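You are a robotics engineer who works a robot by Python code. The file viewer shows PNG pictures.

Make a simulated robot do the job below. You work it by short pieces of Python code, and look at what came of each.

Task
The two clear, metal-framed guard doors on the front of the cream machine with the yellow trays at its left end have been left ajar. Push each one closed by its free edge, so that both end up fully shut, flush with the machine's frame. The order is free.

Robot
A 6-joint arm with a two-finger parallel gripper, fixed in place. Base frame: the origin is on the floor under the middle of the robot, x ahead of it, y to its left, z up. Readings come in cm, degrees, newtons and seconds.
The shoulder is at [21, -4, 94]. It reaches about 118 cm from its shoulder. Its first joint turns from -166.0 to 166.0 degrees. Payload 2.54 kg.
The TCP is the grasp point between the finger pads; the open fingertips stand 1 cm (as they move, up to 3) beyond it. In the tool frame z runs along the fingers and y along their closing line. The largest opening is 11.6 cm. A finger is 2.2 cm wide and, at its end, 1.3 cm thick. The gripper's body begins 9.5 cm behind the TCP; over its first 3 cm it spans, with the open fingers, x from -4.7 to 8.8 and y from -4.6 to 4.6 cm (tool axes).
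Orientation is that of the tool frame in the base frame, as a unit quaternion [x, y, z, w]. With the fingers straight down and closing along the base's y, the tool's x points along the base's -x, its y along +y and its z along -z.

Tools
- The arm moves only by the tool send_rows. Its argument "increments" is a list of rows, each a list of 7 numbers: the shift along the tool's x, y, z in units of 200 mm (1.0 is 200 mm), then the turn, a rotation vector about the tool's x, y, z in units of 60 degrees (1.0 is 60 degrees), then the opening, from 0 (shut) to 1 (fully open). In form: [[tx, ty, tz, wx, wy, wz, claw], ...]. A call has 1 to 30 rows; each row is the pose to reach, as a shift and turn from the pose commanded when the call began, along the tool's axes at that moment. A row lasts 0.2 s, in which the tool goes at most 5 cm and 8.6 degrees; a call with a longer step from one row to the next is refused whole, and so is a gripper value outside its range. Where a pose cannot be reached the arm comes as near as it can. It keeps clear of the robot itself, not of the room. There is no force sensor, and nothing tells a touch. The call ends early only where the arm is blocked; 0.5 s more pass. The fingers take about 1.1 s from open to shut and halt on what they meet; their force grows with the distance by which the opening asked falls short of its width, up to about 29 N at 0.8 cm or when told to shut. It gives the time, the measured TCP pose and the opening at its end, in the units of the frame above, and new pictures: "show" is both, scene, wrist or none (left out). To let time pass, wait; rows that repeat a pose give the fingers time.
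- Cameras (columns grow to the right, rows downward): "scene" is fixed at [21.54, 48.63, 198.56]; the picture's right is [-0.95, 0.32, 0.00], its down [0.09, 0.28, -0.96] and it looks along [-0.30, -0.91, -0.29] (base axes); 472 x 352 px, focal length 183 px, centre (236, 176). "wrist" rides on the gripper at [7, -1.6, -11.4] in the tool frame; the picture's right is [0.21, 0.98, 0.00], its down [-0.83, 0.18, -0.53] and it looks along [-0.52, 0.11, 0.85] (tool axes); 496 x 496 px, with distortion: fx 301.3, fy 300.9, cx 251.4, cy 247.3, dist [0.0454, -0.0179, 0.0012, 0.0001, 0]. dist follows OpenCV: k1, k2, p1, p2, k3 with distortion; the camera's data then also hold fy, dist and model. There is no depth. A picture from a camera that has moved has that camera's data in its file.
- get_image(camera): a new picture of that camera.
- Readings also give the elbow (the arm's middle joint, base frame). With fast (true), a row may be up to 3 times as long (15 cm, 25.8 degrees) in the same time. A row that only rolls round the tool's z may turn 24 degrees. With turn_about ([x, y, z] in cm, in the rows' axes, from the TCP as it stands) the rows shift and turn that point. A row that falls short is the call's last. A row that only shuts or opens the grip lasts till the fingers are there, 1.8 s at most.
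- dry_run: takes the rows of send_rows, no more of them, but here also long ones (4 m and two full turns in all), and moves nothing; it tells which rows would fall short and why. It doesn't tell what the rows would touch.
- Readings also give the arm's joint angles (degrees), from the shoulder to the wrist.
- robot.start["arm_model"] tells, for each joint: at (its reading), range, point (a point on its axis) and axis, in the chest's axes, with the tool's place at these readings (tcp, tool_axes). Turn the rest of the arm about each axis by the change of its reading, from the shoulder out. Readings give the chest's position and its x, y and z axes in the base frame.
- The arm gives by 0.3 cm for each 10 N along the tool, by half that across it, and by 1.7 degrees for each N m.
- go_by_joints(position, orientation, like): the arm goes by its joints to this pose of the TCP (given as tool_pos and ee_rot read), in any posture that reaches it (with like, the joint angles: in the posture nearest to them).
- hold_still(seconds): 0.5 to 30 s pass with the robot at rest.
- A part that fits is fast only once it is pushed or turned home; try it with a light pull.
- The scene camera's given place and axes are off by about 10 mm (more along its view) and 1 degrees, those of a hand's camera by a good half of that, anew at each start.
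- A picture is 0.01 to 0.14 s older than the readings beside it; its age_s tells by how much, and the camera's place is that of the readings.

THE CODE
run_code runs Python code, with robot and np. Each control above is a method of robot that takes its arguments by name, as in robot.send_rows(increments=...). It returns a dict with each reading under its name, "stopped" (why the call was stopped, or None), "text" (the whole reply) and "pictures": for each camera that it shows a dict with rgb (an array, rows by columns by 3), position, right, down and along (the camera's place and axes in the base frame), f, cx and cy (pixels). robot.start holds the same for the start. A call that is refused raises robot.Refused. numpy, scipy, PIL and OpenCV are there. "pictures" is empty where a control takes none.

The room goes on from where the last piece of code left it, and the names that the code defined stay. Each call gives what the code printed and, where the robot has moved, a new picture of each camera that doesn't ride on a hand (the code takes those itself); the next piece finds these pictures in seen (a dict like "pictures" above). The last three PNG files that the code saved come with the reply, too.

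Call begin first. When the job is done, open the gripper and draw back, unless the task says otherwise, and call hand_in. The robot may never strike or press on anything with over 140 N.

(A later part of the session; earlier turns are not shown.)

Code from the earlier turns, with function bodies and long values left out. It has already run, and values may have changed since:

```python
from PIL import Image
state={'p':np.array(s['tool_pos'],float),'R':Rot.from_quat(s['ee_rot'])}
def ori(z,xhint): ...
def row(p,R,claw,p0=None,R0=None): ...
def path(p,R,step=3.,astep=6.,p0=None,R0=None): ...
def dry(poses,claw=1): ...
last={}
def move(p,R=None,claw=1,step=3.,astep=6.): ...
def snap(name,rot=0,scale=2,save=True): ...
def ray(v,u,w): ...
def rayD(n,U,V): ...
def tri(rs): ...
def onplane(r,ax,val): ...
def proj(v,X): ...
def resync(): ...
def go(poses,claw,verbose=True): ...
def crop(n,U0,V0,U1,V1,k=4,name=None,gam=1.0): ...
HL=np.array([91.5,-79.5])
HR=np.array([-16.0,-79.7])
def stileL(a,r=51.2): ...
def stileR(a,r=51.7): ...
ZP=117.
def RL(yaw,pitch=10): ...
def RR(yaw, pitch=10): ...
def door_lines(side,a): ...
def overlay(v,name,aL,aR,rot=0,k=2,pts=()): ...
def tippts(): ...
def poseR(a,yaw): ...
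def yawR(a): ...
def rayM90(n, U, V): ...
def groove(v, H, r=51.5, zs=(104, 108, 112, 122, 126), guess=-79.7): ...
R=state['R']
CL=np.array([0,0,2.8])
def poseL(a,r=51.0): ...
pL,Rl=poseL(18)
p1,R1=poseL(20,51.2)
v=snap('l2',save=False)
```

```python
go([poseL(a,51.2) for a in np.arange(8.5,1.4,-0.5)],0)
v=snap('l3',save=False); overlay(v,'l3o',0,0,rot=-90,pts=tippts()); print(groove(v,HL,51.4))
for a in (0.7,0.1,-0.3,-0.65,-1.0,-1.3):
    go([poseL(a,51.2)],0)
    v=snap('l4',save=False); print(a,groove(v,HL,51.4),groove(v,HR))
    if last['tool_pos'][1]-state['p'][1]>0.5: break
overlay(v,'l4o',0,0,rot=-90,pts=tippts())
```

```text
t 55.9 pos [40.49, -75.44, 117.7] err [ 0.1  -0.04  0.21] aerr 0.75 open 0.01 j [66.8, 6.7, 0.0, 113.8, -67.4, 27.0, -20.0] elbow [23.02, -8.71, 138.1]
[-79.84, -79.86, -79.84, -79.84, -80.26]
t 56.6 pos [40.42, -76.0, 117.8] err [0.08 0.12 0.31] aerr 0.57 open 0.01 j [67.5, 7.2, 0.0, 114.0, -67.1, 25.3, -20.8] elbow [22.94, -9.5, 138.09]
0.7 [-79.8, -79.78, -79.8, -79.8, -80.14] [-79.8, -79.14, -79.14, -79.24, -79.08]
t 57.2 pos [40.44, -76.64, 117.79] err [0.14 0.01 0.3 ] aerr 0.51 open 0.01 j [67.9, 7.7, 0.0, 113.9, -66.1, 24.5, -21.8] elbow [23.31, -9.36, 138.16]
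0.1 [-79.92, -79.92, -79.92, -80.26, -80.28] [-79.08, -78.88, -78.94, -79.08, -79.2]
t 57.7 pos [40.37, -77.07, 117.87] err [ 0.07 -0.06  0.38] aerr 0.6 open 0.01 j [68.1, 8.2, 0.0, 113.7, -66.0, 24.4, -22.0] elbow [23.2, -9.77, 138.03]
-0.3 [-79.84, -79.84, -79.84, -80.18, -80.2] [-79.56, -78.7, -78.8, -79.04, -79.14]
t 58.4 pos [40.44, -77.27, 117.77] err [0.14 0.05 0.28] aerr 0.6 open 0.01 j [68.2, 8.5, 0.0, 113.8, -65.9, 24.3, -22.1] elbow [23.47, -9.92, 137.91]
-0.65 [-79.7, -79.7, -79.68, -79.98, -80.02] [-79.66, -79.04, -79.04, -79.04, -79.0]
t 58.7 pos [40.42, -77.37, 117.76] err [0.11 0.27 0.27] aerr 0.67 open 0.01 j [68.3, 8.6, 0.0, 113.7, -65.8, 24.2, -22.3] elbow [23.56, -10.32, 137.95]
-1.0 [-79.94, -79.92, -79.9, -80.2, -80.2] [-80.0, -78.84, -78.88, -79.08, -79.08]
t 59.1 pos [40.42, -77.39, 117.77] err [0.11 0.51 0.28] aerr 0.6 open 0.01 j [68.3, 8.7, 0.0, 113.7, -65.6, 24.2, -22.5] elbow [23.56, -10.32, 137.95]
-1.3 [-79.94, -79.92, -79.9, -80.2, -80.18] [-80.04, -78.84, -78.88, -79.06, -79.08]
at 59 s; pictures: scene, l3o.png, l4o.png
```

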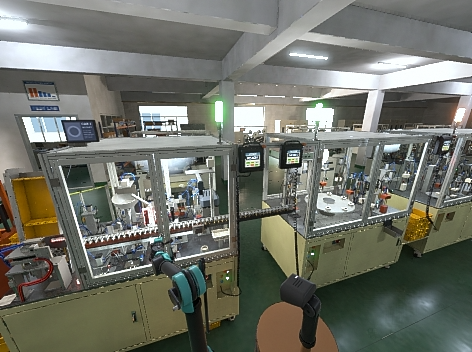

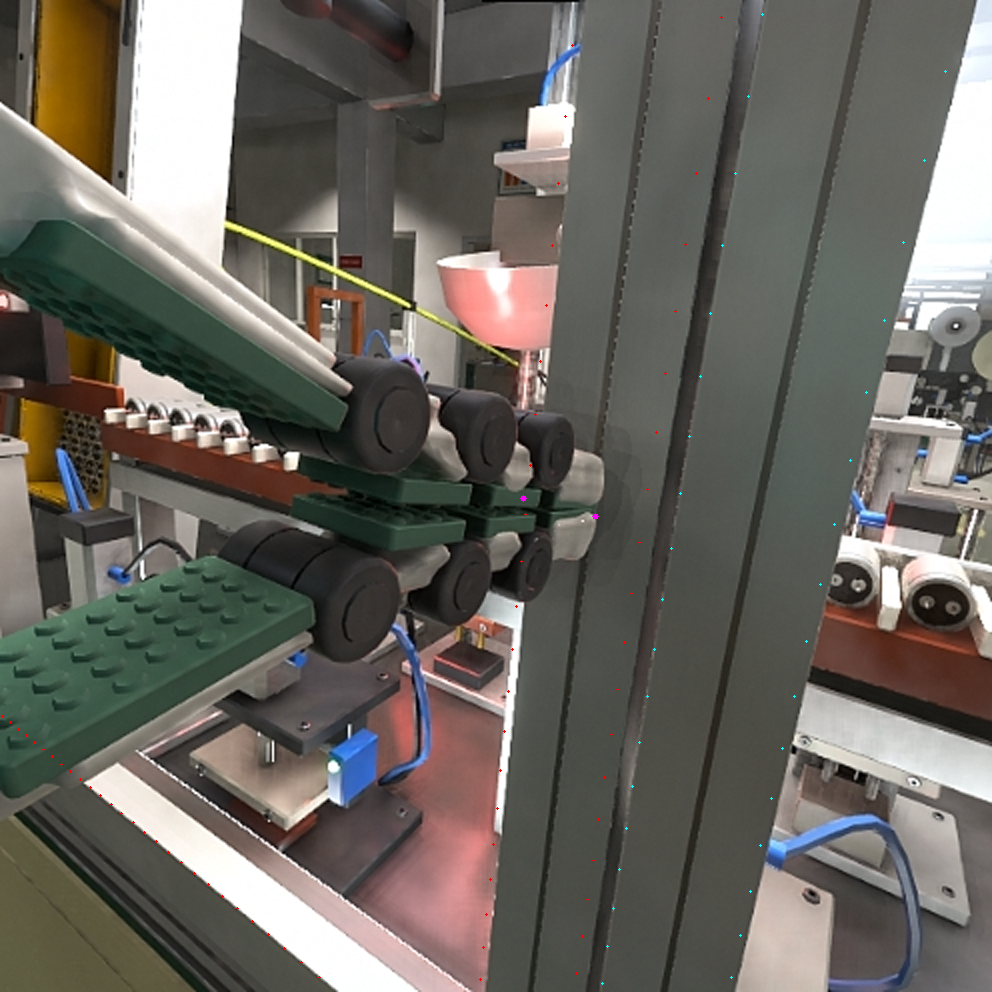

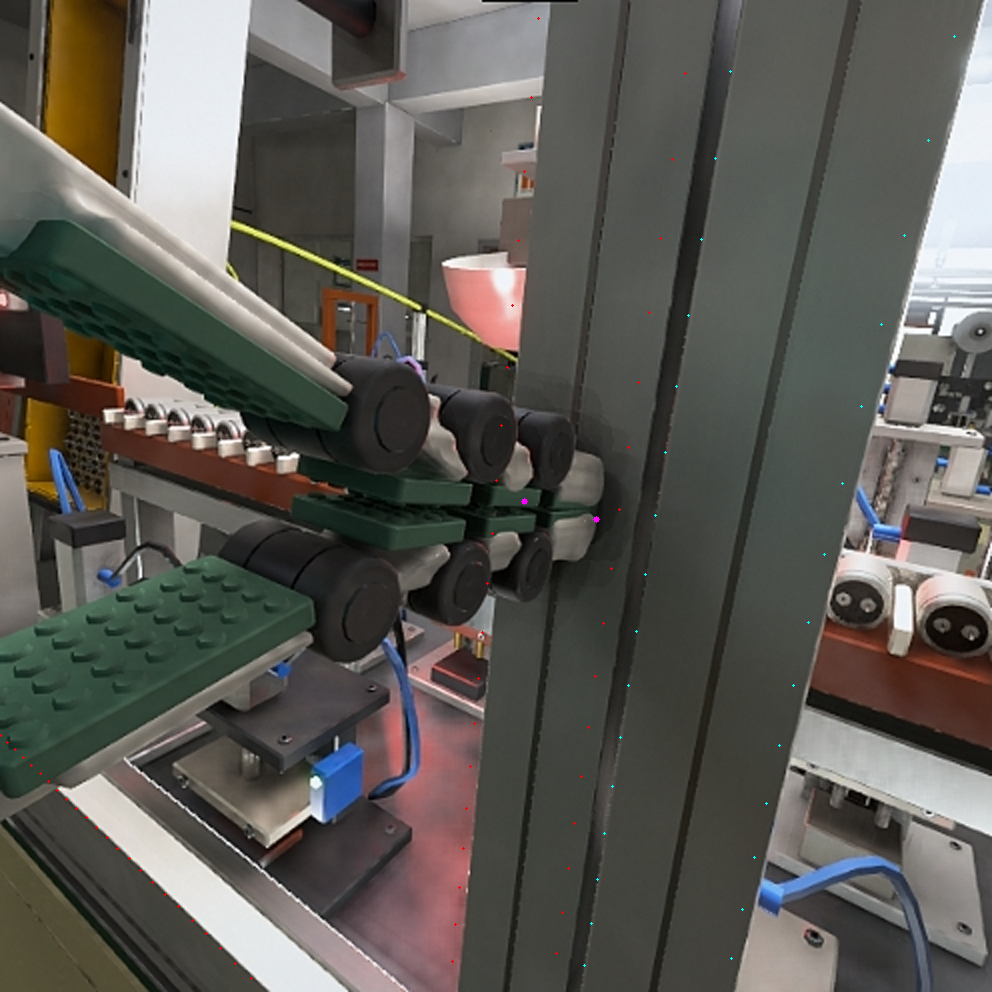

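```python
R=state['R']
move(state['p']-R.apply([0,0,1])*4,R,claw=0,step=1.0)
move((42,-52,122),RR(-5,20),claw=0,step=2.5)
go([(state['p'],state['R'])],1)
move((42,-52,118),ori((0,-0.3,-0.95),(0,1,0)),claw=1)
v=snap('f1',save=False); overlay(v,'f1o',0,0,rot=180)
move((38,-50,150),ori((0,-0.85,-0.5),(0,0,-1)),claw=1)
robot.hold_still(seconds=3)
v=snap('f2',rot=180)
Image.fromarray(robot.get_image(camera='scene')['pictures']['scene']['rgb']).crop((20,90,260,310)).resize((1200,1100),Image.LANCZOS).save('sc.png')
```

```text
t 60.5 pos [40.36, -73.89, 118.51] err [0.05 0.07 0.33] aerr 0.67 open 0.01 j [66.8, 4.3, 0.0, 113.2, -67.1, 25.6, -20.8] elbow [22.09, -7.04, 138.16]
t 62.9 pos [41.99, -51.89, 122.21] err [-0.01  0.11  0.21] aerr 0.52 open 0.01 j [47.1, -19.9, 0.0, 97.8, -64.4, 51.2, -16.5] elbow [10.57, 7.12, 135.9]
t 64.7 pos [42.2, -51.88, 122.18] err [0.2  0.12 0.18] aerr 0.45 open 11.63 j [47.0, -19.8, 0.0, 97.6, -64.2, 51.4, -16.7] elbow [10.6, 6.91, 135.85]
t 68.7 pos [42.25, -52.04, 118.26] err [ 0.25 -0.04  0.26] aerr 0.39 open 11.63 j [62.5, -4.7, 0.0, 85.1, -8.2, 74.6, 29.0] elbow [19.24, -0.73, 138.54]
t 71.4 pos [38.15, -50.03, 150.42] err [ 0.15 -0.03  0.42] aerr 0.37 open 11.63 j [55.5, -13.1, 0.0, 49.6, -43.7, 44.7, 53.7] elbow [15.24, 4.53, 137.41]
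at 74 s; pictures: scene, f1o.png, f2.png, sc.png
```

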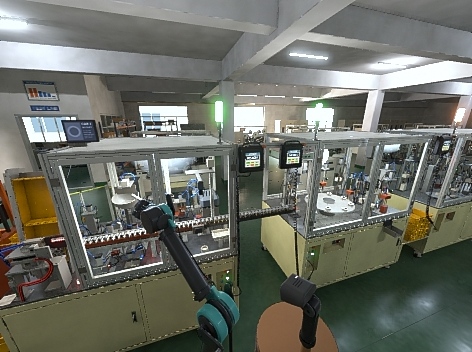

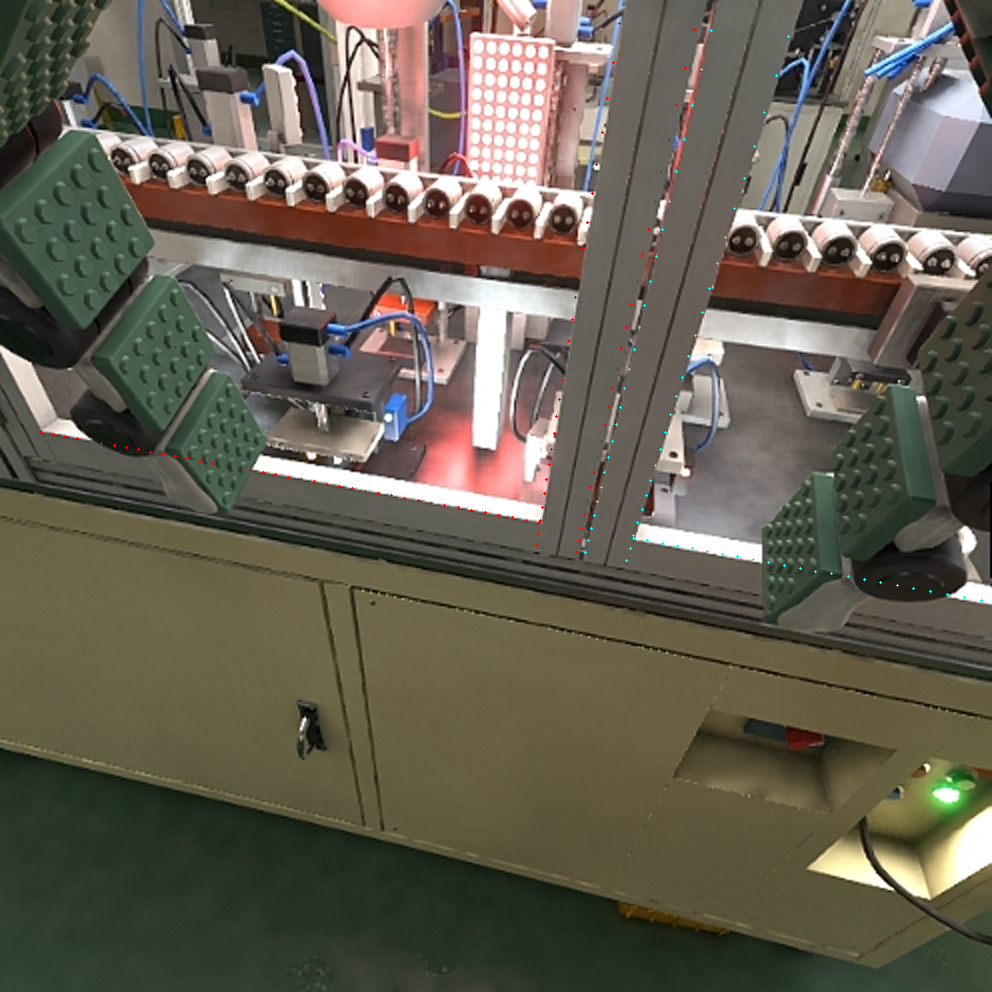

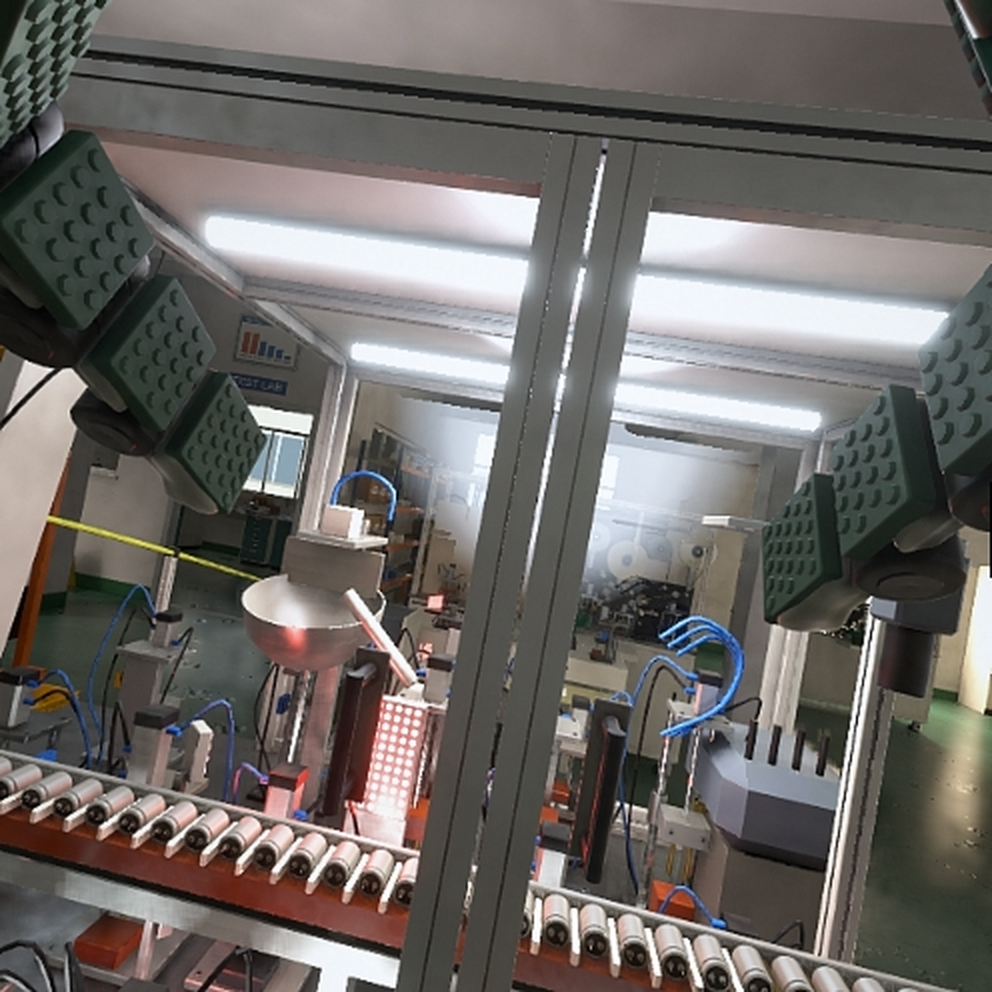

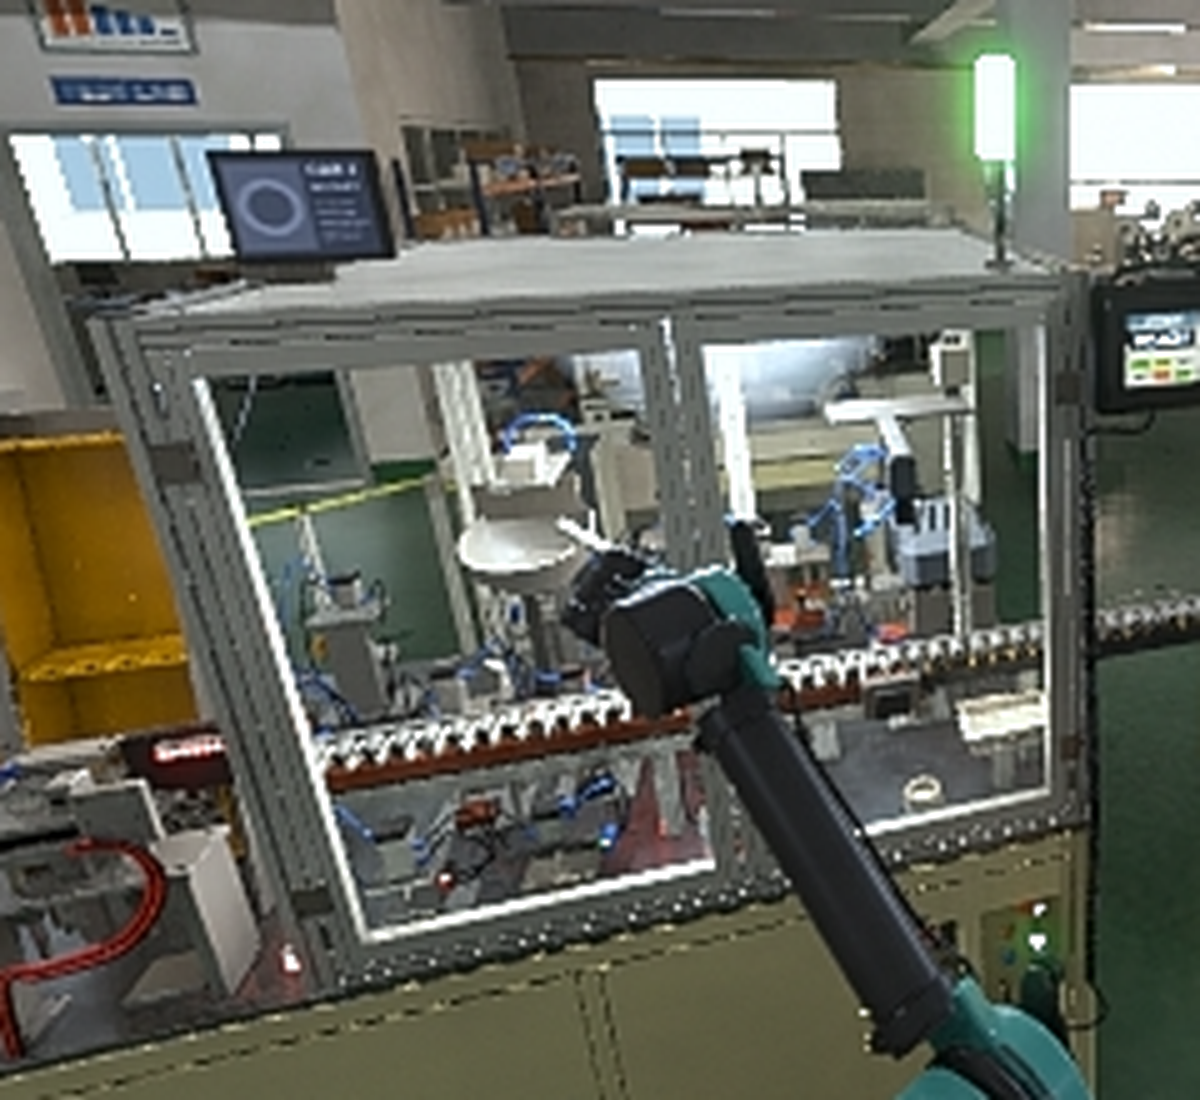

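```python
move((42,-34,143),ori((0,-0.8,-0.6),(0,0,-1)),claw=1)
robot.hold_still(seconds=2)
v=snap('f3',rot=180)
```

```text
t 76.4 pos [42.05, -33.89, 143.32] err [0.05 0.11 0.32] aerr 0.48 open 11.63 j [26.0, -24.4, 0.0, 53.7, -50.3, 69.4, 74.2] elbow [4.53, 4.15, 134.7]
at 78 s; pictures: scene, f3.png
```

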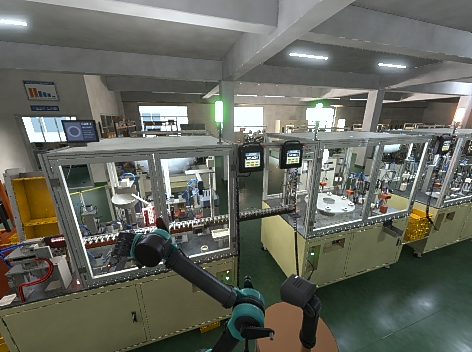

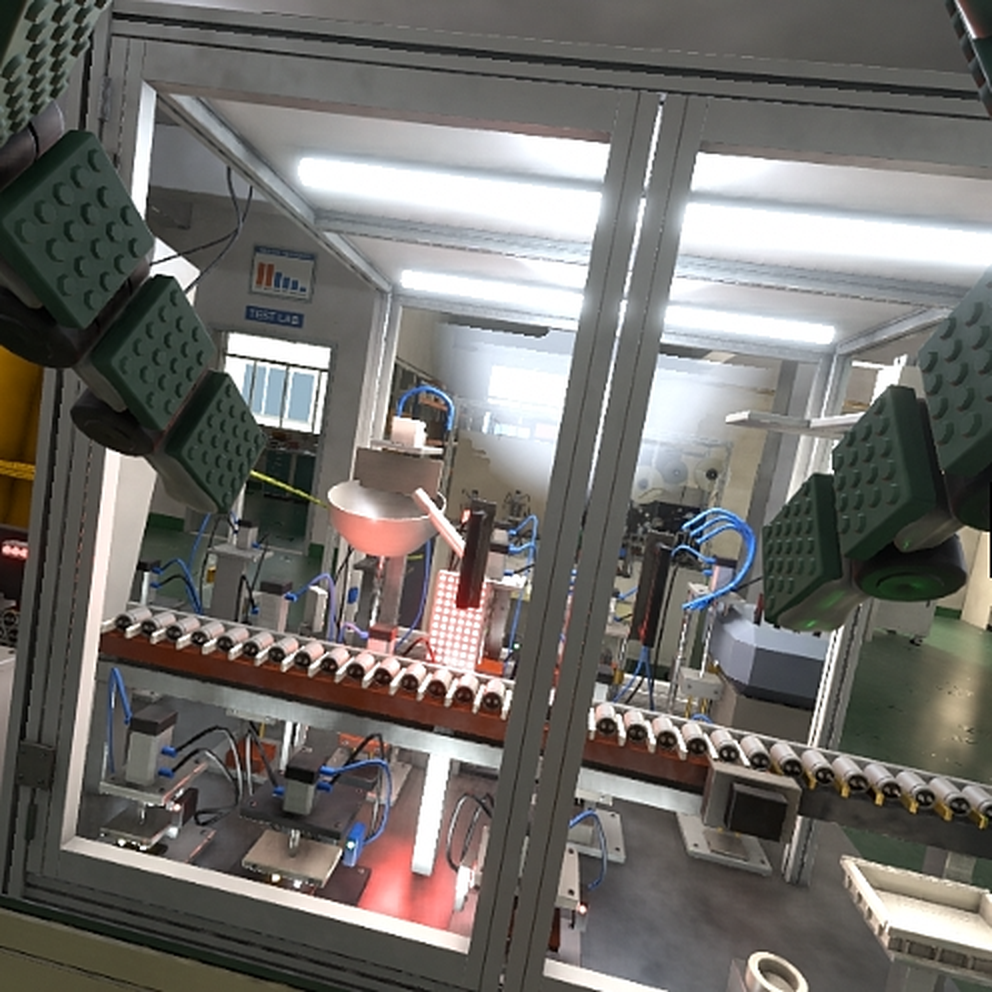

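Request:
hand_in()

```text
Handed in.
```

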